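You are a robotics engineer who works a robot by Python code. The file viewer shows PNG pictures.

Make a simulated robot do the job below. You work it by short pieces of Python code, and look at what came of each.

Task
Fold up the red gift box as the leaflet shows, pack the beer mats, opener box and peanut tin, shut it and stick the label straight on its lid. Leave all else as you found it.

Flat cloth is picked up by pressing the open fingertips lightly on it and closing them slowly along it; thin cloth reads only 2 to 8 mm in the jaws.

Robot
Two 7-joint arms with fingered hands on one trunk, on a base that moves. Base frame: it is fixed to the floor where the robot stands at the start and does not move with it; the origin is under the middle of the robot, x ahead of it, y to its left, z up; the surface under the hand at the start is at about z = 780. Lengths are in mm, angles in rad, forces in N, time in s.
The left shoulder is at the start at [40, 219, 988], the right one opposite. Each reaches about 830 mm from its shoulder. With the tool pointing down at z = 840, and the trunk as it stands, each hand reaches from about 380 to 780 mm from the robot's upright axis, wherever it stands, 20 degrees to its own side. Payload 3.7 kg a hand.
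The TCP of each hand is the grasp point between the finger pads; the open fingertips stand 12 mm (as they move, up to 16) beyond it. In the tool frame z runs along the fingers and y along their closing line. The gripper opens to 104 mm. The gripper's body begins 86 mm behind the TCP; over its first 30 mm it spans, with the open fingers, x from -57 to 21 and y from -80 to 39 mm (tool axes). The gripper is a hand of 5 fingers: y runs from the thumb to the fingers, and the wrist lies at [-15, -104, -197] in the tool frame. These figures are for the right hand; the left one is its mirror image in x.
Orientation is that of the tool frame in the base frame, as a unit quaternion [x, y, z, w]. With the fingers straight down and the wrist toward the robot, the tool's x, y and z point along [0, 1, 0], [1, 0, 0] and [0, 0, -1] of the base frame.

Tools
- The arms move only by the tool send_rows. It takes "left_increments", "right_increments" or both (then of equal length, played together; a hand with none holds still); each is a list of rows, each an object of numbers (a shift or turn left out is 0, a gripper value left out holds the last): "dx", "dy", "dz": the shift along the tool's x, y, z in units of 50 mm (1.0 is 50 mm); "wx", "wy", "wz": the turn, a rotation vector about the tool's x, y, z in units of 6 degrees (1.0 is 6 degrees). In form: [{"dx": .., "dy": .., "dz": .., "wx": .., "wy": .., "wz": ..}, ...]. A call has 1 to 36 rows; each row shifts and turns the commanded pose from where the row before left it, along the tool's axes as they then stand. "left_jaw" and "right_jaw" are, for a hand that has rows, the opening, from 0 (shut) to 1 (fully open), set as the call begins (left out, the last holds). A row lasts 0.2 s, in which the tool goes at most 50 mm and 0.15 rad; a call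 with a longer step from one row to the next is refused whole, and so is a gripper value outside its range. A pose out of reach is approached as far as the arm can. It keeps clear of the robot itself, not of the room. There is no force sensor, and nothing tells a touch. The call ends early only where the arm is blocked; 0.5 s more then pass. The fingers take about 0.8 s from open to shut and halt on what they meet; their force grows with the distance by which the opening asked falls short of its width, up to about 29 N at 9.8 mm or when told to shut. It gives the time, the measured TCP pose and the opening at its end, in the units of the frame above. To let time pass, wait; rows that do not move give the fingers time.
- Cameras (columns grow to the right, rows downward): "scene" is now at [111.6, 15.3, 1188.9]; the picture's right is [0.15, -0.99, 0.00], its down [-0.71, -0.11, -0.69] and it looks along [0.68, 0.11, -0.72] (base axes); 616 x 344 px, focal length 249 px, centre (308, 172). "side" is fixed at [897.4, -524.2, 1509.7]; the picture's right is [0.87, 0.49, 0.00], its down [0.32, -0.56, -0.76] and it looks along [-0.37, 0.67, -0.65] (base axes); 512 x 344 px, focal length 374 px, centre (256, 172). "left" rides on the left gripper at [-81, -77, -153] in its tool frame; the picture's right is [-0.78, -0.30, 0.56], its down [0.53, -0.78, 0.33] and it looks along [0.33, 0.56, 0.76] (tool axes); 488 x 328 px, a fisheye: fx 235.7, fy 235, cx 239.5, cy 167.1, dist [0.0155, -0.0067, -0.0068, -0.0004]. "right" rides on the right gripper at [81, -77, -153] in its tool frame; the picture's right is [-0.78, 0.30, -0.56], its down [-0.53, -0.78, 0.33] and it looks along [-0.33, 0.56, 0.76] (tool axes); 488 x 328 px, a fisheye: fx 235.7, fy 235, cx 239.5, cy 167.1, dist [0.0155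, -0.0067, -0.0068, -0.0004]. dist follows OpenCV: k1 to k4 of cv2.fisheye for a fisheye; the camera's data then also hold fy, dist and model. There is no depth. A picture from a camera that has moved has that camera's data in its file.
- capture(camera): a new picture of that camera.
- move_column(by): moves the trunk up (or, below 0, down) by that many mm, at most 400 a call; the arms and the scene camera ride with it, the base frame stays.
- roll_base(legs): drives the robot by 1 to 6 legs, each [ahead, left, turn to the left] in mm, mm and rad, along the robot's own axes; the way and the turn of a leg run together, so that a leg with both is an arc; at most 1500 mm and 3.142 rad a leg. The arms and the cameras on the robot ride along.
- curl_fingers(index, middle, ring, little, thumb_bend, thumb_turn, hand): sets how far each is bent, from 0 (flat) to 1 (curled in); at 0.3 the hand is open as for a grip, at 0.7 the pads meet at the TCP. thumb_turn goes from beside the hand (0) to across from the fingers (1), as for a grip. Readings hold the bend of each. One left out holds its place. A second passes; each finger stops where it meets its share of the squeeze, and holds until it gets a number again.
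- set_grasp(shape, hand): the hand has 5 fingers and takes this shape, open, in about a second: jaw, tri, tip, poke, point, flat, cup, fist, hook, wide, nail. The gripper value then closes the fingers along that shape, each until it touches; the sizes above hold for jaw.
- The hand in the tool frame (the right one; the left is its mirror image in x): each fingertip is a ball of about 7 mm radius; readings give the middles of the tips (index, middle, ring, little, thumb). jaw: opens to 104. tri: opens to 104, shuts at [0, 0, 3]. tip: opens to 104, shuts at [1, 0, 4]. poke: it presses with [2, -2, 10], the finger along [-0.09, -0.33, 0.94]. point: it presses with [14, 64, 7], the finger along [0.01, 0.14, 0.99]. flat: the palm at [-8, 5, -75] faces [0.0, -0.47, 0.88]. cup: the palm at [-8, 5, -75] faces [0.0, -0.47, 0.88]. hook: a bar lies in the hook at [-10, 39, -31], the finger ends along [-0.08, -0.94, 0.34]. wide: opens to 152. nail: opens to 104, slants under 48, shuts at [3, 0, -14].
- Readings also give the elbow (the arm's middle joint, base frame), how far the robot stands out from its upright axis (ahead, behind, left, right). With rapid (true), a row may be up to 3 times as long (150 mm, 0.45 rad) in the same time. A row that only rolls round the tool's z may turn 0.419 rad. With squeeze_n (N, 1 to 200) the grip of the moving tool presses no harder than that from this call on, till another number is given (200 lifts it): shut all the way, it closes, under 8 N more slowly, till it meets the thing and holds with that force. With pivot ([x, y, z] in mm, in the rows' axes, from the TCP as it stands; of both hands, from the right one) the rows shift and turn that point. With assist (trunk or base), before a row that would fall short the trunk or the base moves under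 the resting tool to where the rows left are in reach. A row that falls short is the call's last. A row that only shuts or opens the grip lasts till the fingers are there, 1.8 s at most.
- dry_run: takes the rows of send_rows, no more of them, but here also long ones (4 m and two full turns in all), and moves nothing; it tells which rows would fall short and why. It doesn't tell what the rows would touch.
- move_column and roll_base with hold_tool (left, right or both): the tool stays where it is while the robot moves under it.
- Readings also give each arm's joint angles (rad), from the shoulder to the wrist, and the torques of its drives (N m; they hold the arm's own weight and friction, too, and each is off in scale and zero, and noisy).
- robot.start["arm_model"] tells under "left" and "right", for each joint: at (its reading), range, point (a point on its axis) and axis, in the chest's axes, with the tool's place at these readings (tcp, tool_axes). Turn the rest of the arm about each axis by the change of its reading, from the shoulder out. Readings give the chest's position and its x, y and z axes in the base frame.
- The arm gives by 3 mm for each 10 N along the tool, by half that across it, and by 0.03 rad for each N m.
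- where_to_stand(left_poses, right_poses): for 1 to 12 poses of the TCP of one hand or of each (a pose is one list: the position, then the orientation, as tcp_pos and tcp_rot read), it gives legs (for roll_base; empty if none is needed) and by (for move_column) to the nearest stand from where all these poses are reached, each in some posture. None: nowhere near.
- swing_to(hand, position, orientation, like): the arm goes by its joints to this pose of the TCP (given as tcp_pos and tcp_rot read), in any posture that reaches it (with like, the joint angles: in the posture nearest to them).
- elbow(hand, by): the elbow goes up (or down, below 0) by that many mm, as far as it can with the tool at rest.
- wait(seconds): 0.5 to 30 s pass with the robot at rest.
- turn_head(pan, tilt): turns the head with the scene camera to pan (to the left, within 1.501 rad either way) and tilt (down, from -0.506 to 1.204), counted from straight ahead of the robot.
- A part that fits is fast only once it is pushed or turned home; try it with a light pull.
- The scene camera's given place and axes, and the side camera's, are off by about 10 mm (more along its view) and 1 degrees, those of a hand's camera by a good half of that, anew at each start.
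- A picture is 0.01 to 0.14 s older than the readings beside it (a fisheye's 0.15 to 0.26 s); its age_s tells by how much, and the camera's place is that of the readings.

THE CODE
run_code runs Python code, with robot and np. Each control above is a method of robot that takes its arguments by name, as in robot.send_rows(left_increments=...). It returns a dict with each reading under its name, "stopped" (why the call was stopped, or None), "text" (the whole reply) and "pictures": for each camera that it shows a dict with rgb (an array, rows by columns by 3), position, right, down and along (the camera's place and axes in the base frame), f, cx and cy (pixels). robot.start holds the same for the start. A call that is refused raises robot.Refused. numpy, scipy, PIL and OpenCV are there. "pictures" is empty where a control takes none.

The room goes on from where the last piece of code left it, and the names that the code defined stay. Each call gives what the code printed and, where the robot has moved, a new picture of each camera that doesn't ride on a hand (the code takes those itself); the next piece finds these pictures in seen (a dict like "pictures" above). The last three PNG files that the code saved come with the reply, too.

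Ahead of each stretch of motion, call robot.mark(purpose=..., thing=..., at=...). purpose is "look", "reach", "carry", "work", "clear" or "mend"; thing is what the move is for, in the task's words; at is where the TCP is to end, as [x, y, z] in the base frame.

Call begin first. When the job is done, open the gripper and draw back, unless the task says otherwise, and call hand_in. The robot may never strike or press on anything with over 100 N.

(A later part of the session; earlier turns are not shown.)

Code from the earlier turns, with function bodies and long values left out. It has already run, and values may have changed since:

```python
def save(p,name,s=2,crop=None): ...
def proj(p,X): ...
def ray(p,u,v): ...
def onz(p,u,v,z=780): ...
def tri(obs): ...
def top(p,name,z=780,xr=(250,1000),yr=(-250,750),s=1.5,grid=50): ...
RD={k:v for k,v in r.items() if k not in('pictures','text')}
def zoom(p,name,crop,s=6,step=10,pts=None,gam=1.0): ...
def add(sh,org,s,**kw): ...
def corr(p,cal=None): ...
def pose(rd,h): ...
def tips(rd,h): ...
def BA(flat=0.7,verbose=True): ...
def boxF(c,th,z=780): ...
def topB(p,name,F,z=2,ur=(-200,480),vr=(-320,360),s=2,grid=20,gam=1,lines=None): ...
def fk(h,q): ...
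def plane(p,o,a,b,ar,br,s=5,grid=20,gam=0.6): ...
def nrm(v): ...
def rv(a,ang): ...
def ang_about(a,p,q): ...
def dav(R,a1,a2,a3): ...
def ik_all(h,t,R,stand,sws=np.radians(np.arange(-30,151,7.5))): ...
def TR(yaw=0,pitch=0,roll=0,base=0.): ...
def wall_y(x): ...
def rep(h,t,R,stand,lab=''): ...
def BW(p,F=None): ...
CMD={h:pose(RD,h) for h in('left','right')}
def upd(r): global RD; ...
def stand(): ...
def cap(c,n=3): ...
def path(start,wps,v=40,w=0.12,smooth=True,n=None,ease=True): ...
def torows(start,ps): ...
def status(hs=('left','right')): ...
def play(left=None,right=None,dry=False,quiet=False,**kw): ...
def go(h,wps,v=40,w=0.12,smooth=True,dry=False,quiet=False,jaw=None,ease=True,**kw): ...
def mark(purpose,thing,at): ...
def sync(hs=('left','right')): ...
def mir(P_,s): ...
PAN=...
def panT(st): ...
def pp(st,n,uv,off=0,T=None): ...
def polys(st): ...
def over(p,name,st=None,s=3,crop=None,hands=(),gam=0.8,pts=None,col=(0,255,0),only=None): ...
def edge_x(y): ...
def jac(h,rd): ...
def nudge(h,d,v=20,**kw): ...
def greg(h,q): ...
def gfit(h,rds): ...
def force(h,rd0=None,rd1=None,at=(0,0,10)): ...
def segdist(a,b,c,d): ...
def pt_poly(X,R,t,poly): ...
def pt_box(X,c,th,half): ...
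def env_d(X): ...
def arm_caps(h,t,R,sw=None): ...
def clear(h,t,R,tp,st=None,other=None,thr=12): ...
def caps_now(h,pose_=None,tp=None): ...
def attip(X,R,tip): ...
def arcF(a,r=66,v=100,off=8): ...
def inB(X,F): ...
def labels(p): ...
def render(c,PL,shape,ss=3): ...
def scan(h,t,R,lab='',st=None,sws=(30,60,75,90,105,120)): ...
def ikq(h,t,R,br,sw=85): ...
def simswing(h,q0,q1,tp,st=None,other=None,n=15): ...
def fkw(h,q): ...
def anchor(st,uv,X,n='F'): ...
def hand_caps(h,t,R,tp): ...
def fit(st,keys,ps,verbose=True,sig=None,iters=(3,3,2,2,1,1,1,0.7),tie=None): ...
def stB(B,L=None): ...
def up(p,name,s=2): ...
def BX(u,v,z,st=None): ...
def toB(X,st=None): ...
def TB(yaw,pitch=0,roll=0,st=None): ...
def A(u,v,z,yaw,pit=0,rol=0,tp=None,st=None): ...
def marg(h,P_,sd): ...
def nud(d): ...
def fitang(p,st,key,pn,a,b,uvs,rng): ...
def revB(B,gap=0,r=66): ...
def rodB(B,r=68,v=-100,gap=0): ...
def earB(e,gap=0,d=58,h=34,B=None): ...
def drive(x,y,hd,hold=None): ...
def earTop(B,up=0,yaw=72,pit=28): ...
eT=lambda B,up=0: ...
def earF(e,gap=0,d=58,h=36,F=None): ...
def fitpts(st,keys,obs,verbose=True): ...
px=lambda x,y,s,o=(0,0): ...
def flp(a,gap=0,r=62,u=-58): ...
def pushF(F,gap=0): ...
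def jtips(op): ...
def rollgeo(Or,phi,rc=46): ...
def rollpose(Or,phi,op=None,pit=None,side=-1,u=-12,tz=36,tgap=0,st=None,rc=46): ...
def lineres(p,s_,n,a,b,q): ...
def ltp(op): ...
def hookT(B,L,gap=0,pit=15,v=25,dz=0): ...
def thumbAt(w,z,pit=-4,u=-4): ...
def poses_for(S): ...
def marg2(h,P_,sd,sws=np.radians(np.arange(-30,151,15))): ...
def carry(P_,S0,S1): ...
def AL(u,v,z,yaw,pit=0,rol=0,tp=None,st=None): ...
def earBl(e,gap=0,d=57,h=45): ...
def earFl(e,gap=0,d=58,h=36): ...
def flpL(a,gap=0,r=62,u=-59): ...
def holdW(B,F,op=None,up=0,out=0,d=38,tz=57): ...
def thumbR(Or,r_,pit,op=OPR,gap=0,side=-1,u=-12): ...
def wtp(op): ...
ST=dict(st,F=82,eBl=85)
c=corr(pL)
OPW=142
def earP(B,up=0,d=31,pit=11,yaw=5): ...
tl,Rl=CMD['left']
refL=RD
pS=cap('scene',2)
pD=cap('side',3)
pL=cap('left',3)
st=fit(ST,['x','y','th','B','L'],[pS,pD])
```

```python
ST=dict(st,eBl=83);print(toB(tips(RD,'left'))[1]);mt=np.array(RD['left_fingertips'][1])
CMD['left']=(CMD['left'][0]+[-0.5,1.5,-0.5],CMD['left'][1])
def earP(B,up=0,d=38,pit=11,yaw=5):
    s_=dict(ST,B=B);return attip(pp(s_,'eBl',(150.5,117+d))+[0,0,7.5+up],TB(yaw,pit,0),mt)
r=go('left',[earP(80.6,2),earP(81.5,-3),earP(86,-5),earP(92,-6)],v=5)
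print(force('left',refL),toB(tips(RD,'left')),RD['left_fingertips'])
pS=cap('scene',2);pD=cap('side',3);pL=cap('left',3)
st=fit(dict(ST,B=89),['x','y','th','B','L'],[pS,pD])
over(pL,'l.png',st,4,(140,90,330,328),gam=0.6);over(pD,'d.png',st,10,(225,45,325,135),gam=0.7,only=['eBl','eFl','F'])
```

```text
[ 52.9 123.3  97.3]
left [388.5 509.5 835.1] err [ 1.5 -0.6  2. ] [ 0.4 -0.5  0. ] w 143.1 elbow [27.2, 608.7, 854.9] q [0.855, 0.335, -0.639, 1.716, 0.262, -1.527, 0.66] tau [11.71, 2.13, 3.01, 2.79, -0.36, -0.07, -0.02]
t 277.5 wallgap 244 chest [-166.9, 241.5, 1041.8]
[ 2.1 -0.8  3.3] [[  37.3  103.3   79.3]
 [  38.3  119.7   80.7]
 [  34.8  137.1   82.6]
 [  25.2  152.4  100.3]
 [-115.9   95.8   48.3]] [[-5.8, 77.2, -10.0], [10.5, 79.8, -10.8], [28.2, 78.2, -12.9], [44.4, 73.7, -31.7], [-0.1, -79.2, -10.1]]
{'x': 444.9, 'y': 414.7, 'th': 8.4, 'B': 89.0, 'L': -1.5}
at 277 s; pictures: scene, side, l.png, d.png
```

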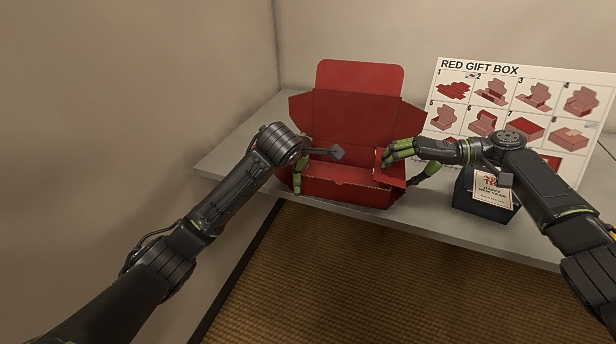

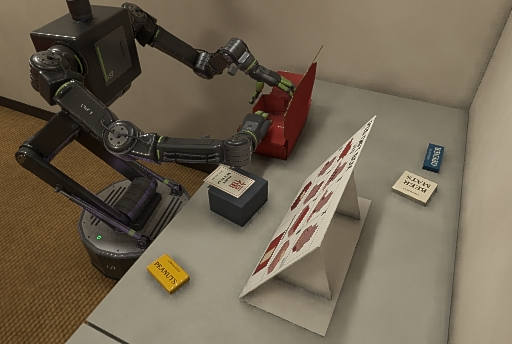

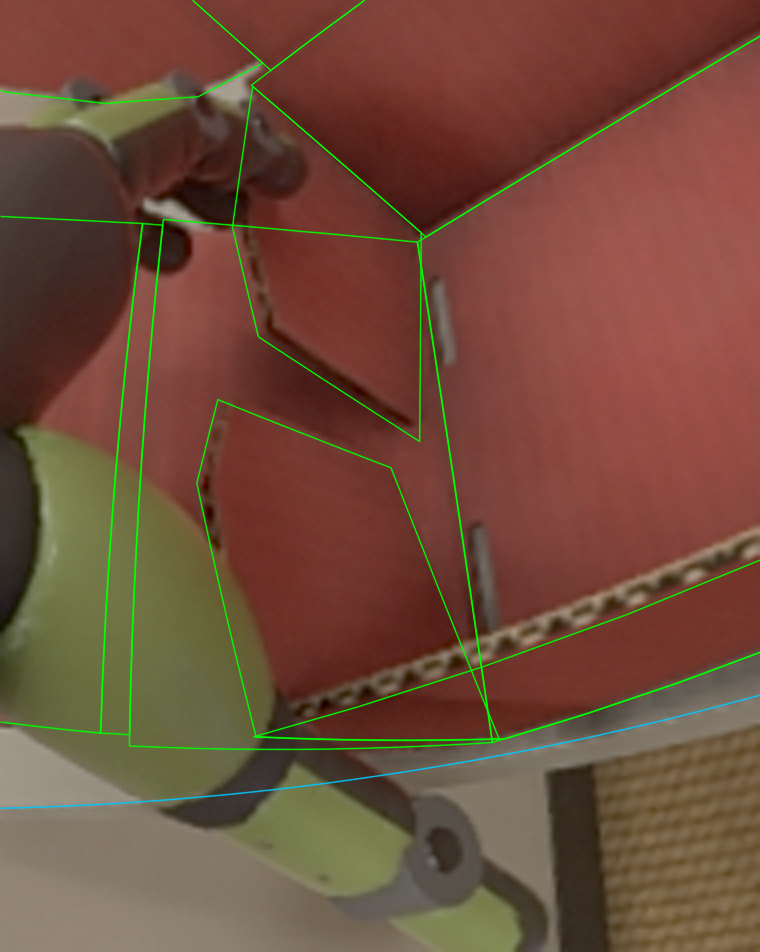

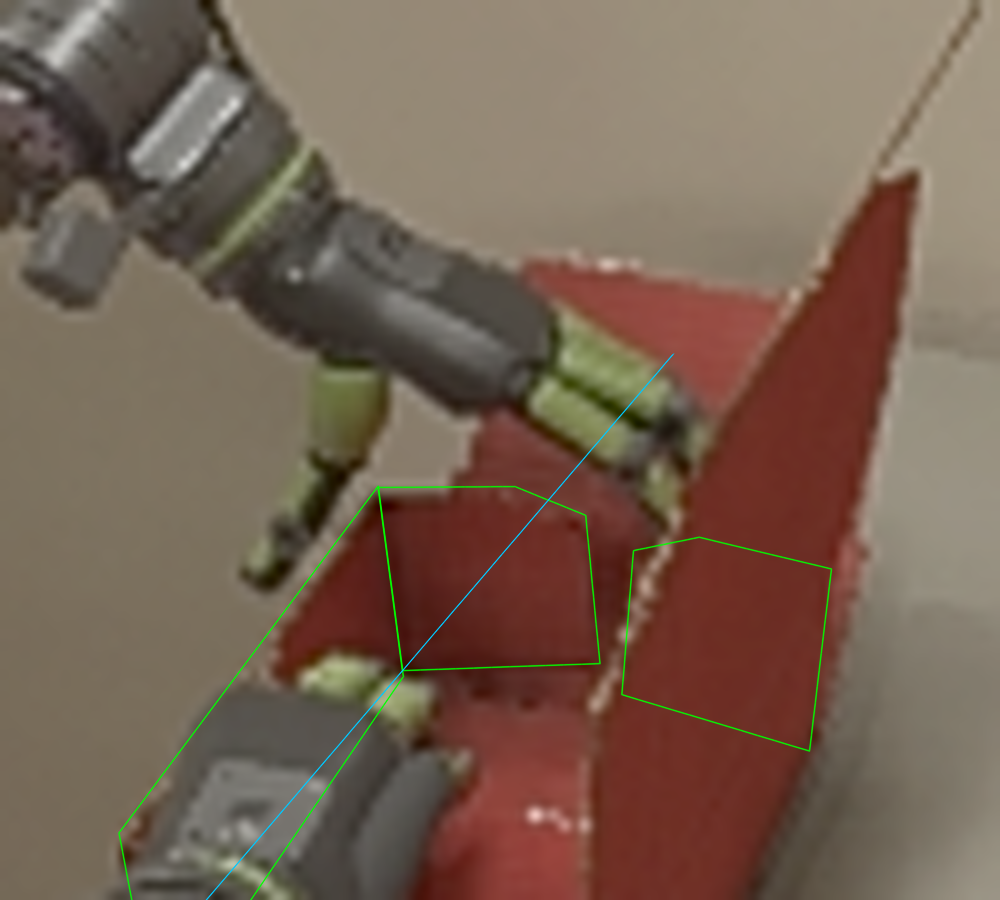

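```python
import inspect
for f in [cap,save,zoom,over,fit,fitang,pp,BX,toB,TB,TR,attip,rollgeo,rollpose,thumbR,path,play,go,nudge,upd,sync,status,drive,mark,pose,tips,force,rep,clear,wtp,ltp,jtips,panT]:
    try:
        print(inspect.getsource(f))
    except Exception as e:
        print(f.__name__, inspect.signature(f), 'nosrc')
print(st); print(ST)
print(PAN)
status()
pS=cap('scene','s'); pD=cap('side','d')
```

```text
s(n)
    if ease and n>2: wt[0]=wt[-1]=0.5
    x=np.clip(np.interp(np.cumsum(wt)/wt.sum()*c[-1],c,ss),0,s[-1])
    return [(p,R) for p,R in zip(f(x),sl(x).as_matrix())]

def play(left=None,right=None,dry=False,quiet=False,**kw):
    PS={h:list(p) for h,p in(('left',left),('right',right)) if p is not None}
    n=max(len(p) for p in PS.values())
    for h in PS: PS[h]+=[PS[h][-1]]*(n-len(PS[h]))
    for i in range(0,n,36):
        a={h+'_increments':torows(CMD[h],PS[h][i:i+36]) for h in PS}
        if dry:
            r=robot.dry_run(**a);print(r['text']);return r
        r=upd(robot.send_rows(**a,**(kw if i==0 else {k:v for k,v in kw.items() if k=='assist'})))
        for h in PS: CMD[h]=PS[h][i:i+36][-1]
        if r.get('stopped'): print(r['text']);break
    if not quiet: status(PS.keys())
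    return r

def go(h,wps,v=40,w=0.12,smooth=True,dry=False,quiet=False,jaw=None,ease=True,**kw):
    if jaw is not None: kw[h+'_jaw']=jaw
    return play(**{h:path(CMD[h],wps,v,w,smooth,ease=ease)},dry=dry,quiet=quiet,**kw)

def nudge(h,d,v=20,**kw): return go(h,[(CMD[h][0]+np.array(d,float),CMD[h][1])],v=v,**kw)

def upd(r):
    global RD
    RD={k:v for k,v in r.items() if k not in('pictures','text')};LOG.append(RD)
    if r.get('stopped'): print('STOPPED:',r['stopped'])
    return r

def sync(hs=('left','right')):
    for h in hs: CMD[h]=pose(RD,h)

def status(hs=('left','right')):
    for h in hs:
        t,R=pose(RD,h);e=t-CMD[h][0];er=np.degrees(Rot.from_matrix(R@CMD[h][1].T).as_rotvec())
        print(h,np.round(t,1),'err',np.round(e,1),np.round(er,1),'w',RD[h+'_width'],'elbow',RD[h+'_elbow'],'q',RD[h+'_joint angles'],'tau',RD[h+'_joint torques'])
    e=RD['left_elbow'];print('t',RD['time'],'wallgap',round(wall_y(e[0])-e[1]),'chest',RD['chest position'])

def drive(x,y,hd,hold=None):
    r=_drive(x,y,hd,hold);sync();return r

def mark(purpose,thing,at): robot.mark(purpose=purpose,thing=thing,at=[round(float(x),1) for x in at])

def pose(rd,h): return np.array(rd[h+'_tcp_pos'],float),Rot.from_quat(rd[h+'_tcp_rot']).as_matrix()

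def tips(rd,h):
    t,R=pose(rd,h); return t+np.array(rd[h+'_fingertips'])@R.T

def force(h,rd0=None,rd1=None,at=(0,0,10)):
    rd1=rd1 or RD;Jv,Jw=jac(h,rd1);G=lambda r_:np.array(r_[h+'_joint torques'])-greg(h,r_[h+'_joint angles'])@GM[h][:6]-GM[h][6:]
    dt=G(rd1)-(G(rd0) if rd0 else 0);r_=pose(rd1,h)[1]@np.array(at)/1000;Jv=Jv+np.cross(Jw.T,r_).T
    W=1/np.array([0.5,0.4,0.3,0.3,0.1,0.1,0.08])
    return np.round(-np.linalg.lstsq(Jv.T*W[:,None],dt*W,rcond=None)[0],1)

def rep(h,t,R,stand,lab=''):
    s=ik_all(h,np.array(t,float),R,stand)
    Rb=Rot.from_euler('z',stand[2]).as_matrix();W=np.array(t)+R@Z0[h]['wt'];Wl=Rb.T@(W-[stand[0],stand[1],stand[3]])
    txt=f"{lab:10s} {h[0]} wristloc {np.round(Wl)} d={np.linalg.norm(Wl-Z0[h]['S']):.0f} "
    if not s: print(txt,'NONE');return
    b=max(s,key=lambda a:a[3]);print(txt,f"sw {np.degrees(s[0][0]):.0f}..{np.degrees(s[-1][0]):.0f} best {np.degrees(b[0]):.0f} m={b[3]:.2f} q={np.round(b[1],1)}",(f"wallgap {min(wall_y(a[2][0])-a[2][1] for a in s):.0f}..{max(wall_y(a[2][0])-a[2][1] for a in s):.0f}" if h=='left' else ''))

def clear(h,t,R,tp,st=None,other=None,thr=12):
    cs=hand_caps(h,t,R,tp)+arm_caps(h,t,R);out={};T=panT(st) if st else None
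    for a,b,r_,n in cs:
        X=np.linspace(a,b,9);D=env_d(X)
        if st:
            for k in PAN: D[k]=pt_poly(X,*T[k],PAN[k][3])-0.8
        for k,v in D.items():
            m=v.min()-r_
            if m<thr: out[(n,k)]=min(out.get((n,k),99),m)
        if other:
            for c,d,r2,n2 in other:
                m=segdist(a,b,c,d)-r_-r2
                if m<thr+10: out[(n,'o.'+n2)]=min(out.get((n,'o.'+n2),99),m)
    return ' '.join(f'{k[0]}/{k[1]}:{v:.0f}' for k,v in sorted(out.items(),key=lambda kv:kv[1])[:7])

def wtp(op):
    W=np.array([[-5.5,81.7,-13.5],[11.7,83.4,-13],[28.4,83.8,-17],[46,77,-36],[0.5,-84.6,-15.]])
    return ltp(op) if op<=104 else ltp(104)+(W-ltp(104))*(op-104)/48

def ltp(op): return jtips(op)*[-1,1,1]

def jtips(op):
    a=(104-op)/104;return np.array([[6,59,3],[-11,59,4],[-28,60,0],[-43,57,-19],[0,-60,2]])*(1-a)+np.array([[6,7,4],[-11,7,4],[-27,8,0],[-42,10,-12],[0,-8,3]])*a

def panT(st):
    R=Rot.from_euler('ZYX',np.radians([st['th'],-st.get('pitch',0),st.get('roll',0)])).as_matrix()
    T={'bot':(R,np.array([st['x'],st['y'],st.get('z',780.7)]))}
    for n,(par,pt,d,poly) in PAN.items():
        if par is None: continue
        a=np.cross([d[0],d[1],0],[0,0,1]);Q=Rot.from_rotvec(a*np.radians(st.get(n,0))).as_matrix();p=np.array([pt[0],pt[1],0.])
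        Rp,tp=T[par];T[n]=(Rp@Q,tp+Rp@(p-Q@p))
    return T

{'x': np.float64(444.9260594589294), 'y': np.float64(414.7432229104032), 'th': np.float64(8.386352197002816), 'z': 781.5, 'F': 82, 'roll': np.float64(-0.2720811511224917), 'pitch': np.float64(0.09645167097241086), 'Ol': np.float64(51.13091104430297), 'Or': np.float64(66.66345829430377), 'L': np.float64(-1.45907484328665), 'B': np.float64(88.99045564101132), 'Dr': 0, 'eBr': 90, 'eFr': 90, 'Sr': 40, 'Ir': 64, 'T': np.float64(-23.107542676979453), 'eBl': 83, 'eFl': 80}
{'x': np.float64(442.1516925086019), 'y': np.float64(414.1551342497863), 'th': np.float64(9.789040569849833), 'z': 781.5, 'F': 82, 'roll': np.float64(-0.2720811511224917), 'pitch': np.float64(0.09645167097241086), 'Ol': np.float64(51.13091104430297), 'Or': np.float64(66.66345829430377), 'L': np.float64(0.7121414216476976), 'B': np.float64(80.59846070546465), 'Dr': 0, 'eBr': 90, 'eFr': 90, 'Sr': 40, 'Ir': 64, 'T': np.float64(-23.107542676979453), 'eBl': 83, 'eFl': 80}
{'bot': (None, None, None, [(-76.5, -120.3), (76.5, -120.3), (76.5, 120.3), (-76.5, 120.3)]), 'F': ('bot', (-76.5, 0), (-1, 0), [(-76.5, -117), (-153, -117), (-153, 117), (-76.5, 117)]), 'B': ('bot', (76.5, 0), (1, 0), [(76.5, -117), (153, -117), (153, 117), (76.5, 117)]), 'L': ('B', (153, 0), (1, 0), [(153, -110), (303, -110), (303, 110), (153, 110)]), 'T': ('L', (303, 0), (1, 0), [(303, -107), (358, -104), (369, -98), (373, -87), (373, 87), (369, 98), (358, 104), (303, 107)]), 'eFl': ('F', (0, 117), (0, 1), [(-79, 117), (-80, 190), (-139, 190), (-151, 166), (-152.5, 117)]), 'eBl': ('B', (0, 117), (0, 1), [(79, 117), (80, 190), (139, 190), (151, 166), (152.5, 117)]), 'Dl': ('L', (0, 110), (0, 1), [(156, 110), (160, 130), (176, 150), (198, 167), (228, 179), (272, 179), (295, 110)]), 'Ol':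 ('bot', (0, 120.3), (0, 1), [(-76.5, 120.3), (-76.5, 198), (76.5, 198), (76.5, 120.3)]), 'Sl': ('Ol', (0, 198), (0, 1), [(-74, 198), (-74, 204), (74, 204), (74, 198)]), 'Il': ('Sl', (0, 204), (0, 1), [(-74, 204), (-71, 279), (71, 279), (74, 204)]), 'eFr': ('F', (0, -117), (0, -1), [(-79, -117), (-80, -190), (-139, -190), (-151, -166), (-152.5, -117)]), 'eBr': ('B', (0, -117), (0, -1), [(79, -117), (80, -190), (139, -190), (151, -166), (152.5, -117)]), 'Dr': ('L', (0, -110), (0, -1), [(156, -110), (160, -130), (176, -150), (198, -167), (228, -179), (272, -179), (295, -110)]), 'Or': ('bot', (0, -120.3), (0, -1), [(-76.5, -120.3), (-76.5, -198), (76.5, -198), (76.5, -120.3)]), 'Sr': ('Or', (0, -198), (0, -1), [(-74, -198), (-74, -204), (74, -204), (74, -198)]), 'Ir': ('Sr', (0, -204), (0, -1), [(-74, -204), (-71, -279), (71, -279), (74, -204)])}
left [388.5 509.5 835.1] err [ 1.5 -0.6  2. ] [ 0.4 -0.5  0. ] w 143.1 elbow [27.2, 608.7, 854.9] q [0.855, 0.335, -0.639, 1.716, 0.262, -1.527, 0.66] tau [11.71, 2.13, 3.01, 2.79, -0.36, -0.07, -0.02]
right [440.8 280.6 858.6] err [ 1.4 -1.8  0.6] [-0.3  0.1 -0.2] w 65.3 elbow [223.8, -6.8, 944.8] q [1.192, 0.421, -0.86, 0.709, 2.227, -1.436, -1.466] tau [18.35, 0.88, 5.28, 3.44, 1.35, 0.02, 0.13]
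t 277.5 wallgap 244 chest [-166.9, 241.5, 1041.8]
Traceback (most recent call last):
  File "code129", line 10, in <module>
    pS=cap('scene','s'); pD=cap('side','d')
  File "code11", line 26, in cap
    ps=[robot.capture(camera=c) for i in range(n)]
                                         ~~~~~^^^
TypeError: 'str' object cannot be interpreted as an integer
at 277 s; pictures: none, as the robot has not moved
```

```python
pS=cap('scene',3); pD=cap('side',3); pL=cap('left',2); pR=cap('right',2)
save(pS,'a.png',2); save(pD,'b.png',2); save(pR,'c.png',2)
```

```text
(start, wps, v=40, w=0.12, smooth=True, n=None, ease=True)
at 277 s; pictures: a.png, b.png, c.png
```

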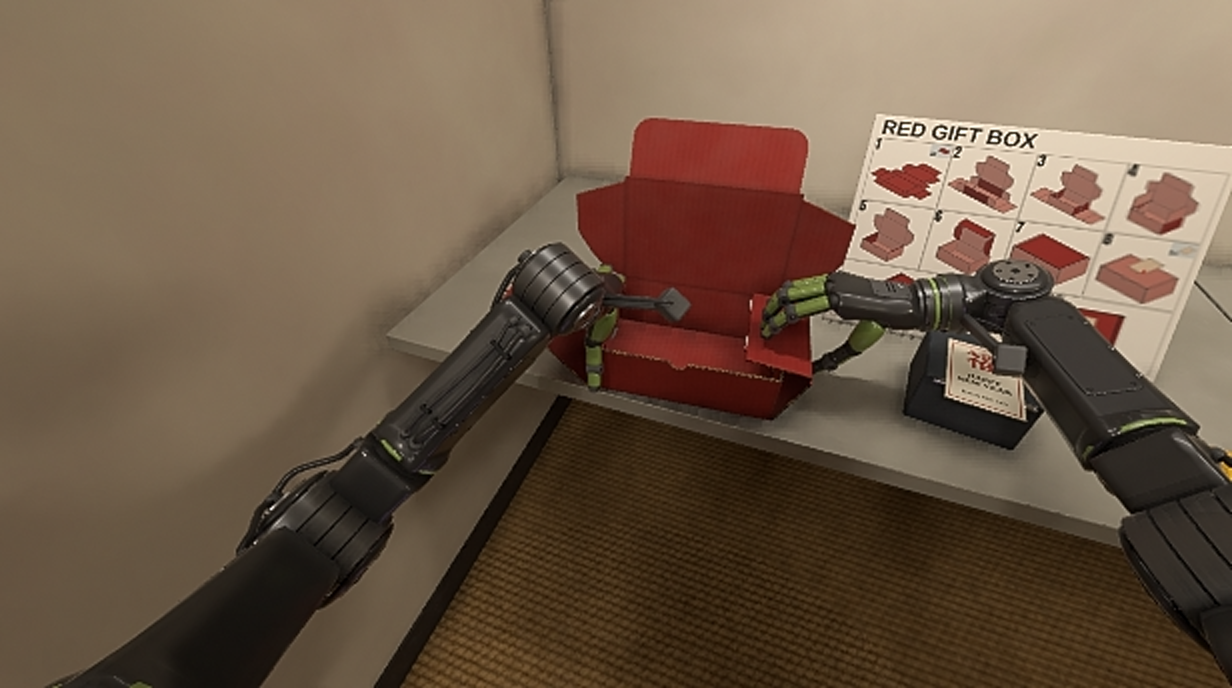

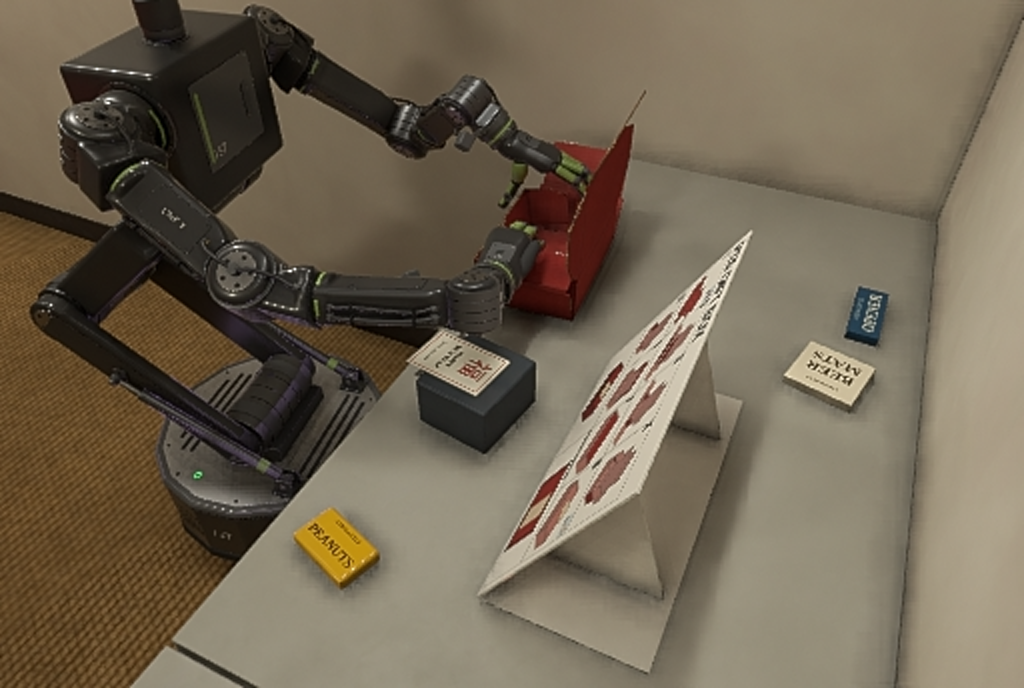

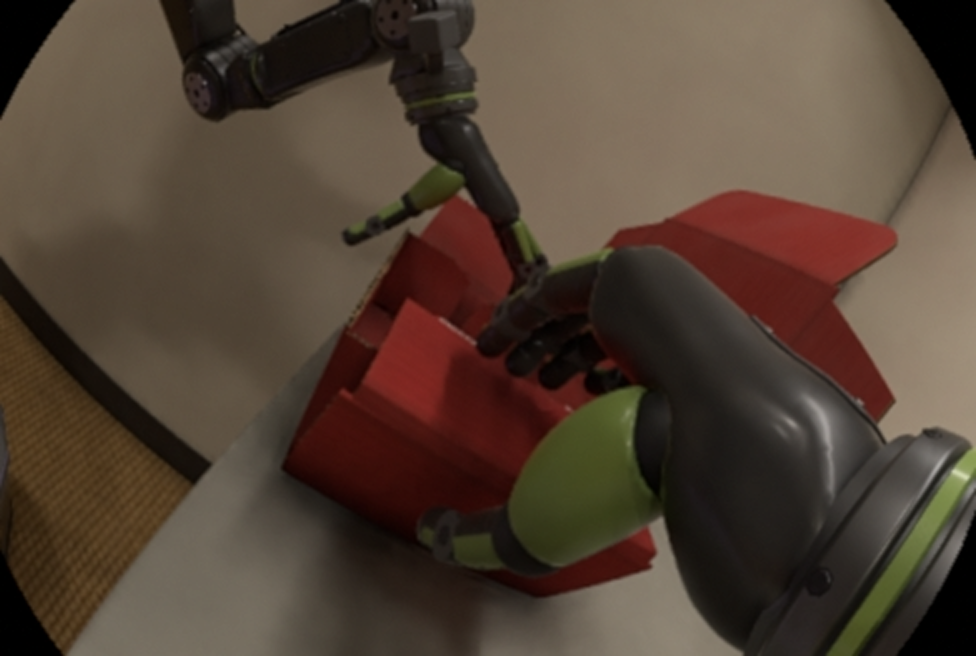

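```python
ST=dict(st)
over(pS,'a.png',ST,5,(255,50,455,220),hands=('left','right'),gam=0.7)
over(pD,'b.png',ST,7,(230,40,340,170),hands=('left','right'),gam=0.7)
zoom(pL,'c.png',(0,0,488,328),2,0,gam=0.7)
print(toB(tips(RD,'left')));print(toB(tips(RD,'right')))
print(force('left'),force('right'));print({k:v for k,v in RD.items() if 'left' in k})
```

```text
[[  32.   104.    79.3]
 [  32.5  120.4   80.7]
 [  28.6  137.8   82.6]
 [  18.6  152.8  100.3]
 [-121.    92.8   48.3]]
[[ -32.1  -99.3   98.7]
 [ -16.2  -98.3   98.6]
 [   1.3  -98.3  101.5]
 [  17.4 -103.   112. ]
 [ -21.8 -163.2   48.5]]
[ 1.6 -0.9  3.6] [ 0.1  0.4 -0.2]
{'left_tcp_pos': [388.5, 509.5, 835.1], 'left_tcp_rot': [0.607, 0.788, 0.081, 0.06], 'left_width': 143.1, 'left_shape': 'wide', 'left_bend': [0.19, 0.18, 0.17, 0.05, 0.0, 1.0], 'left_fingertips': [[-5.8, 77.2, -10.0], [10.5, 79.8, -10.8], [28.2, 78.2, -12.9], [44.4, 73.7, -31.7], [-0.1, -79.2, -10.1]], 'left_joint angles': [0.855, 0.335, -0.639, 1.716, 0.262, -1.527, 0.66], 'left_joint torques': [11.71, 2.13, 3.01, 2.79, -0.36, -0.07, -0.02], 'left_elbow': [27.2, 608.7, 854.9], "left joints allow a turn about the tool's z of": [2.269, -1.396], 'trunk travel left (down, up)': [-279.0, 192.0]}
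at 277 s; pictures: a.png, b.png, c.png
```

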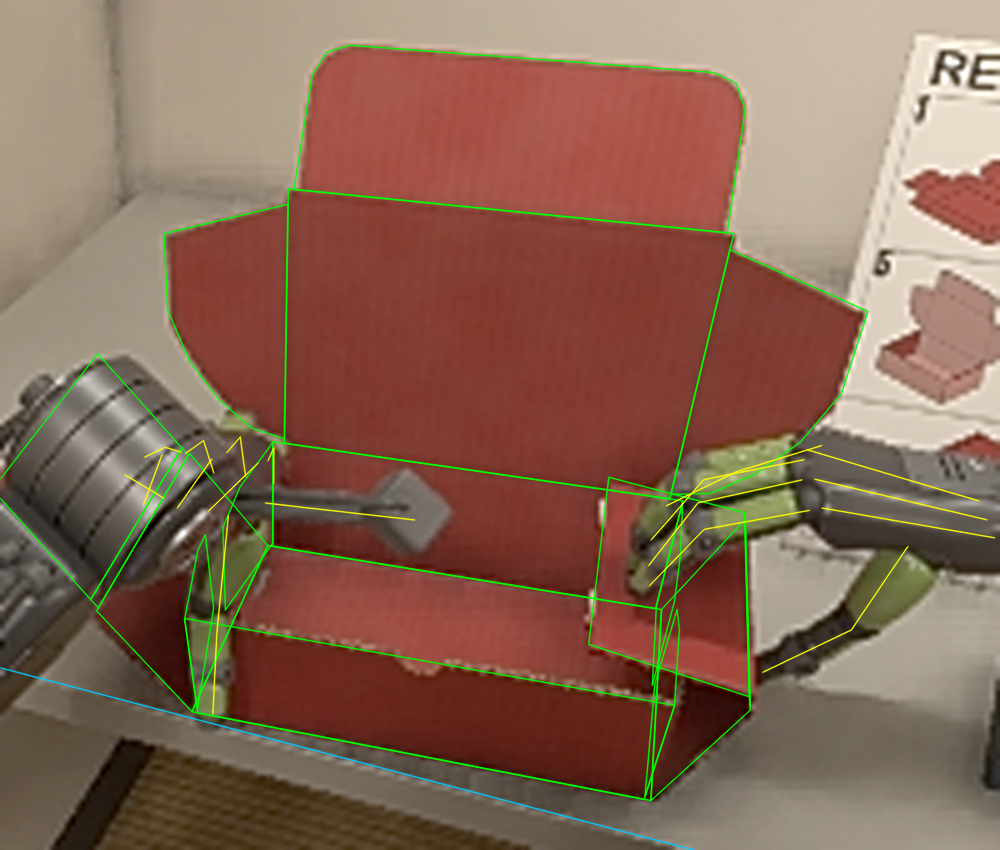

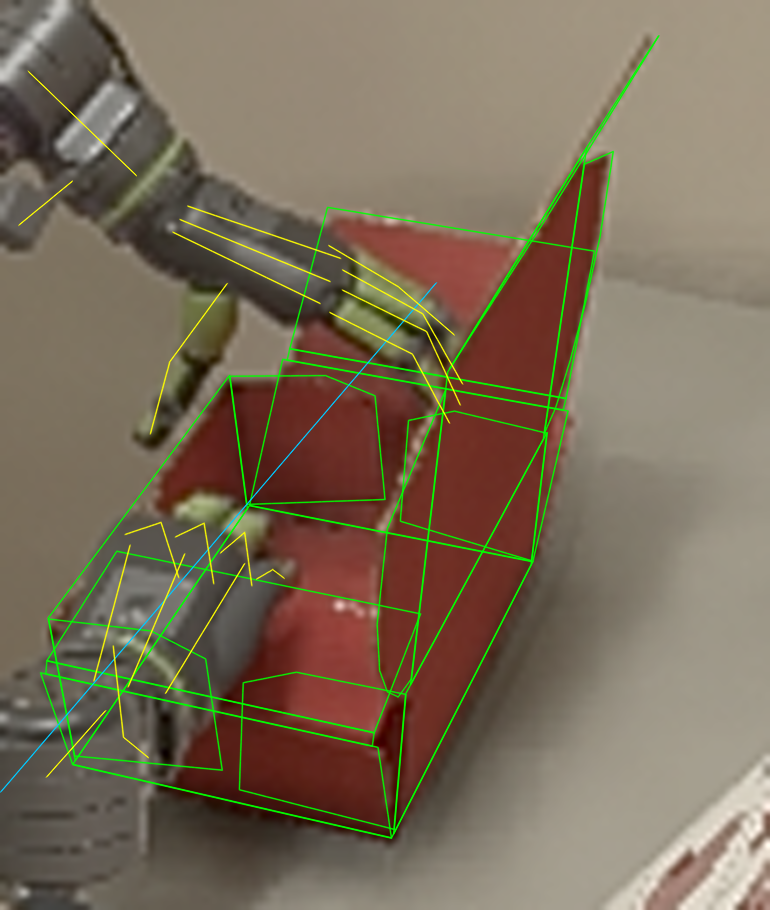

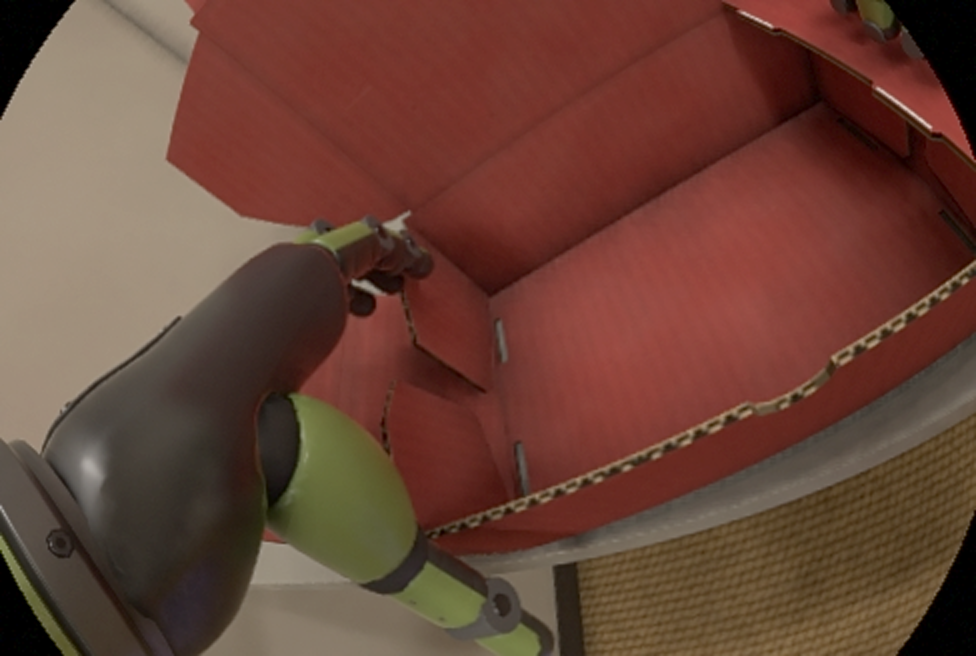

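```python
mark('work','front and back walls of the gift box',CMD['left'][0]+[0,0,-3])
nudge('left',[0,0,-3],v=10)
print(force('left'),toB(tips(RD,'left'))[[1,4]].tolist())
r=upd(robot.curl_fingers(thumb_bend=0.42,hand='left'))
print(force('left'),toB(tips(RD,'left')).tolist(),RD['left_bend'])
pS=cap('scene',3); pD=cap('side',3); pL=cap('left',2)
st=fit(ST,['x','y','th','B','L','Or'],[pS,pD])
over(pS,'a.png',st,5,(255,50,455,220),hands=('left','right'),gam=0.7)
over(pD,'b.png',st,7,(230,40,340,170),hands=('left','right'),gam=0.7)
zoom(pL,'c.png',(0,0,488,328),2,0,gam=0.7)
```

```text
left [386.  508.3 833.8] err [-1.  -1.8  3.7] [ 0.4 -1.  -0.1] w 143.0 elbow [25.2, 611.9, 854.8] q [0.85, 0.339, -0.641, 1.721, 0.255, -1.517, 0.66] tau [9.98, 2.76, 2.33, 1.86, -0.23, -0.52, 0.05]
t 278.2 wallgap 241 chest [-167.3, 241.2, 1041.8]
[ 1.6 -1.4  6.6] [[28.5, 120.6, 79.6], [-123.7, 92.2, 46.3]]
[ 1.5 -1.5  6.6] [[28.8, 103.0, 78.8], [28.9, 120.5, 77.8], [25.4, 136.8, 82.2], [15.4, 151.8, 99.8], [-97.9, 115.5, 42.9]] [0.19, 0.19, 0.17, 0.05, 0.1, 1.0]
{'x': 442.7, 'y': 417.4, 'th': 7.5, 'B': 90.3, 'L': -0.6, 'Or': 65.4}
at 279 s; pictures: scene, side, a.png, b.png, c.png
```

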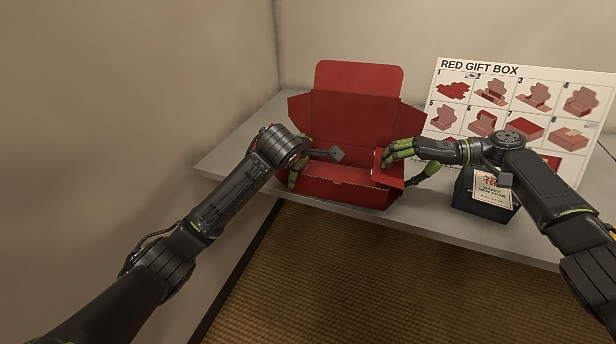

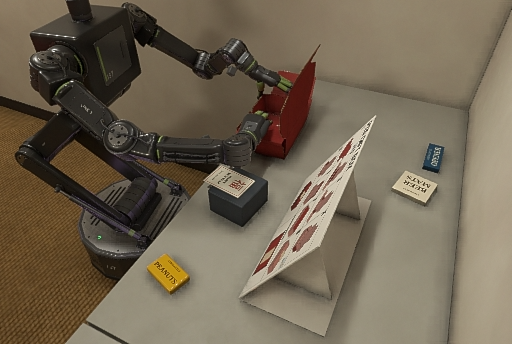

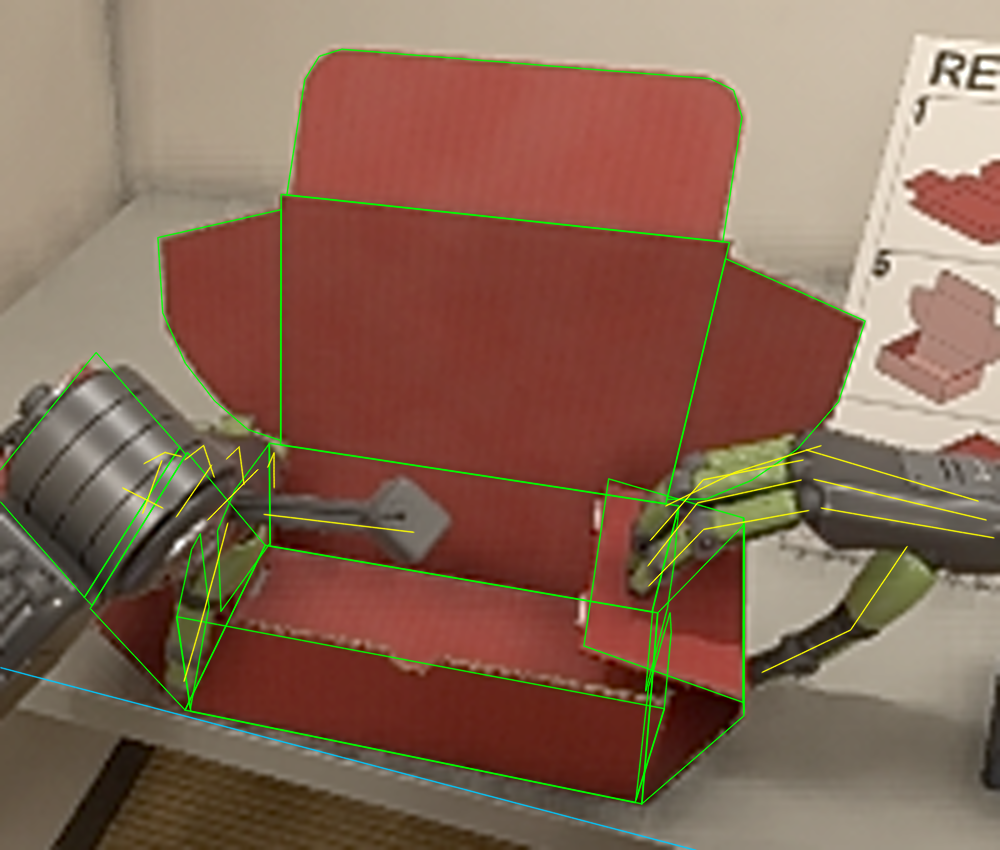

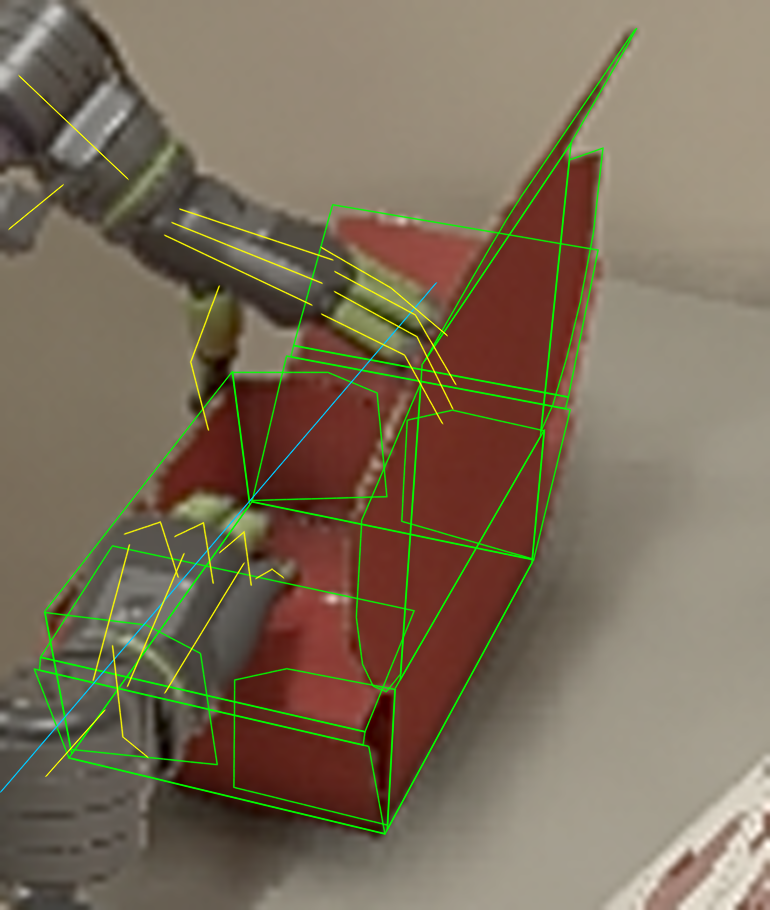

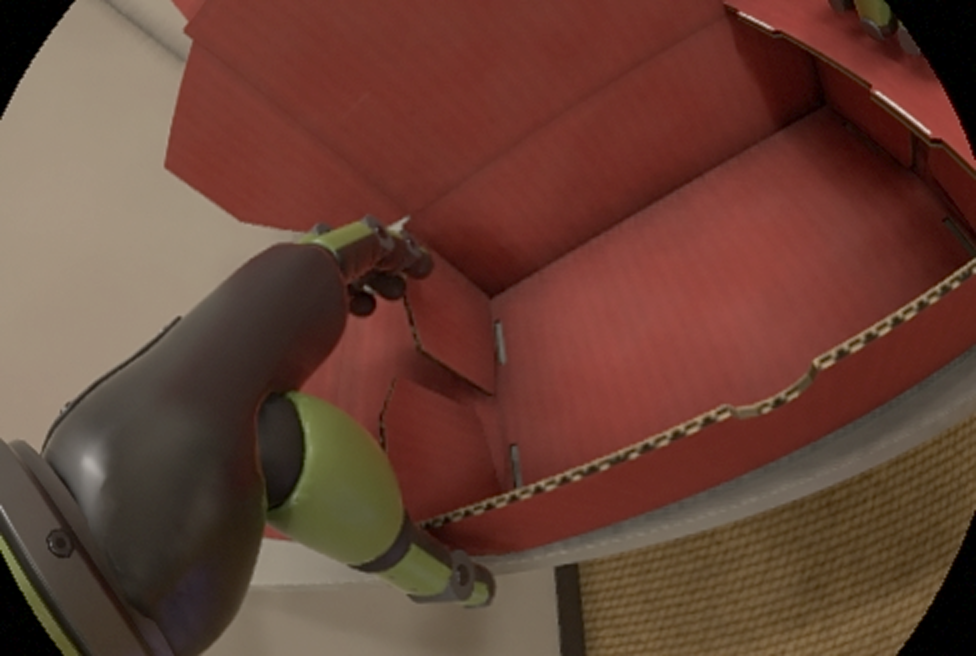

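```python
r=robot.capture(camera='left');print(r['text'][:1500])
```

```text
taken
at 279 s; pictures: none, as the robot has not moved
```

```python
r=upd(robot.wait(seconds=0.5))
ST=dict(st)
print(force('left'),toB(tips(RD,'left')).tolist(),RD['left_bend'],RD['left_fingertips'])
pS=cap('scene',3); pD=cap('side',3); pL=cap('left',2); pR=cap('right',2)
over(pS,'a.png',st,5,(255,50,455,220),hands=('left','right'),gam=0.7)
over(pR,'b.png',st,4,(100,60,340,300),hands=('left',),gam=0.7)
over(pL,'c.png',st,2,None,gam=0.7)
```

```text
[ 1.5 -1.4  6.7] [[29.2, 100.5, 78.8], [28.0, 116.8, 78.4], [25.3, 134.2, 82.2], [15.1, 149.1, 99.8], [-95.4, 110.6, 44.6]] [0.19, 0.19, 0.17, 0.05, 0.33, 1.0] [[-5.8, 77.2, -10.0], [10.5, 77.9, -9.3], [28.2, 78.2, -12.9], [44.4, 73.7, -31.7], [19.4, -49.7, -1.9]]
at 280 s; pictures: scene, side, a.png, b.png, c.png
```

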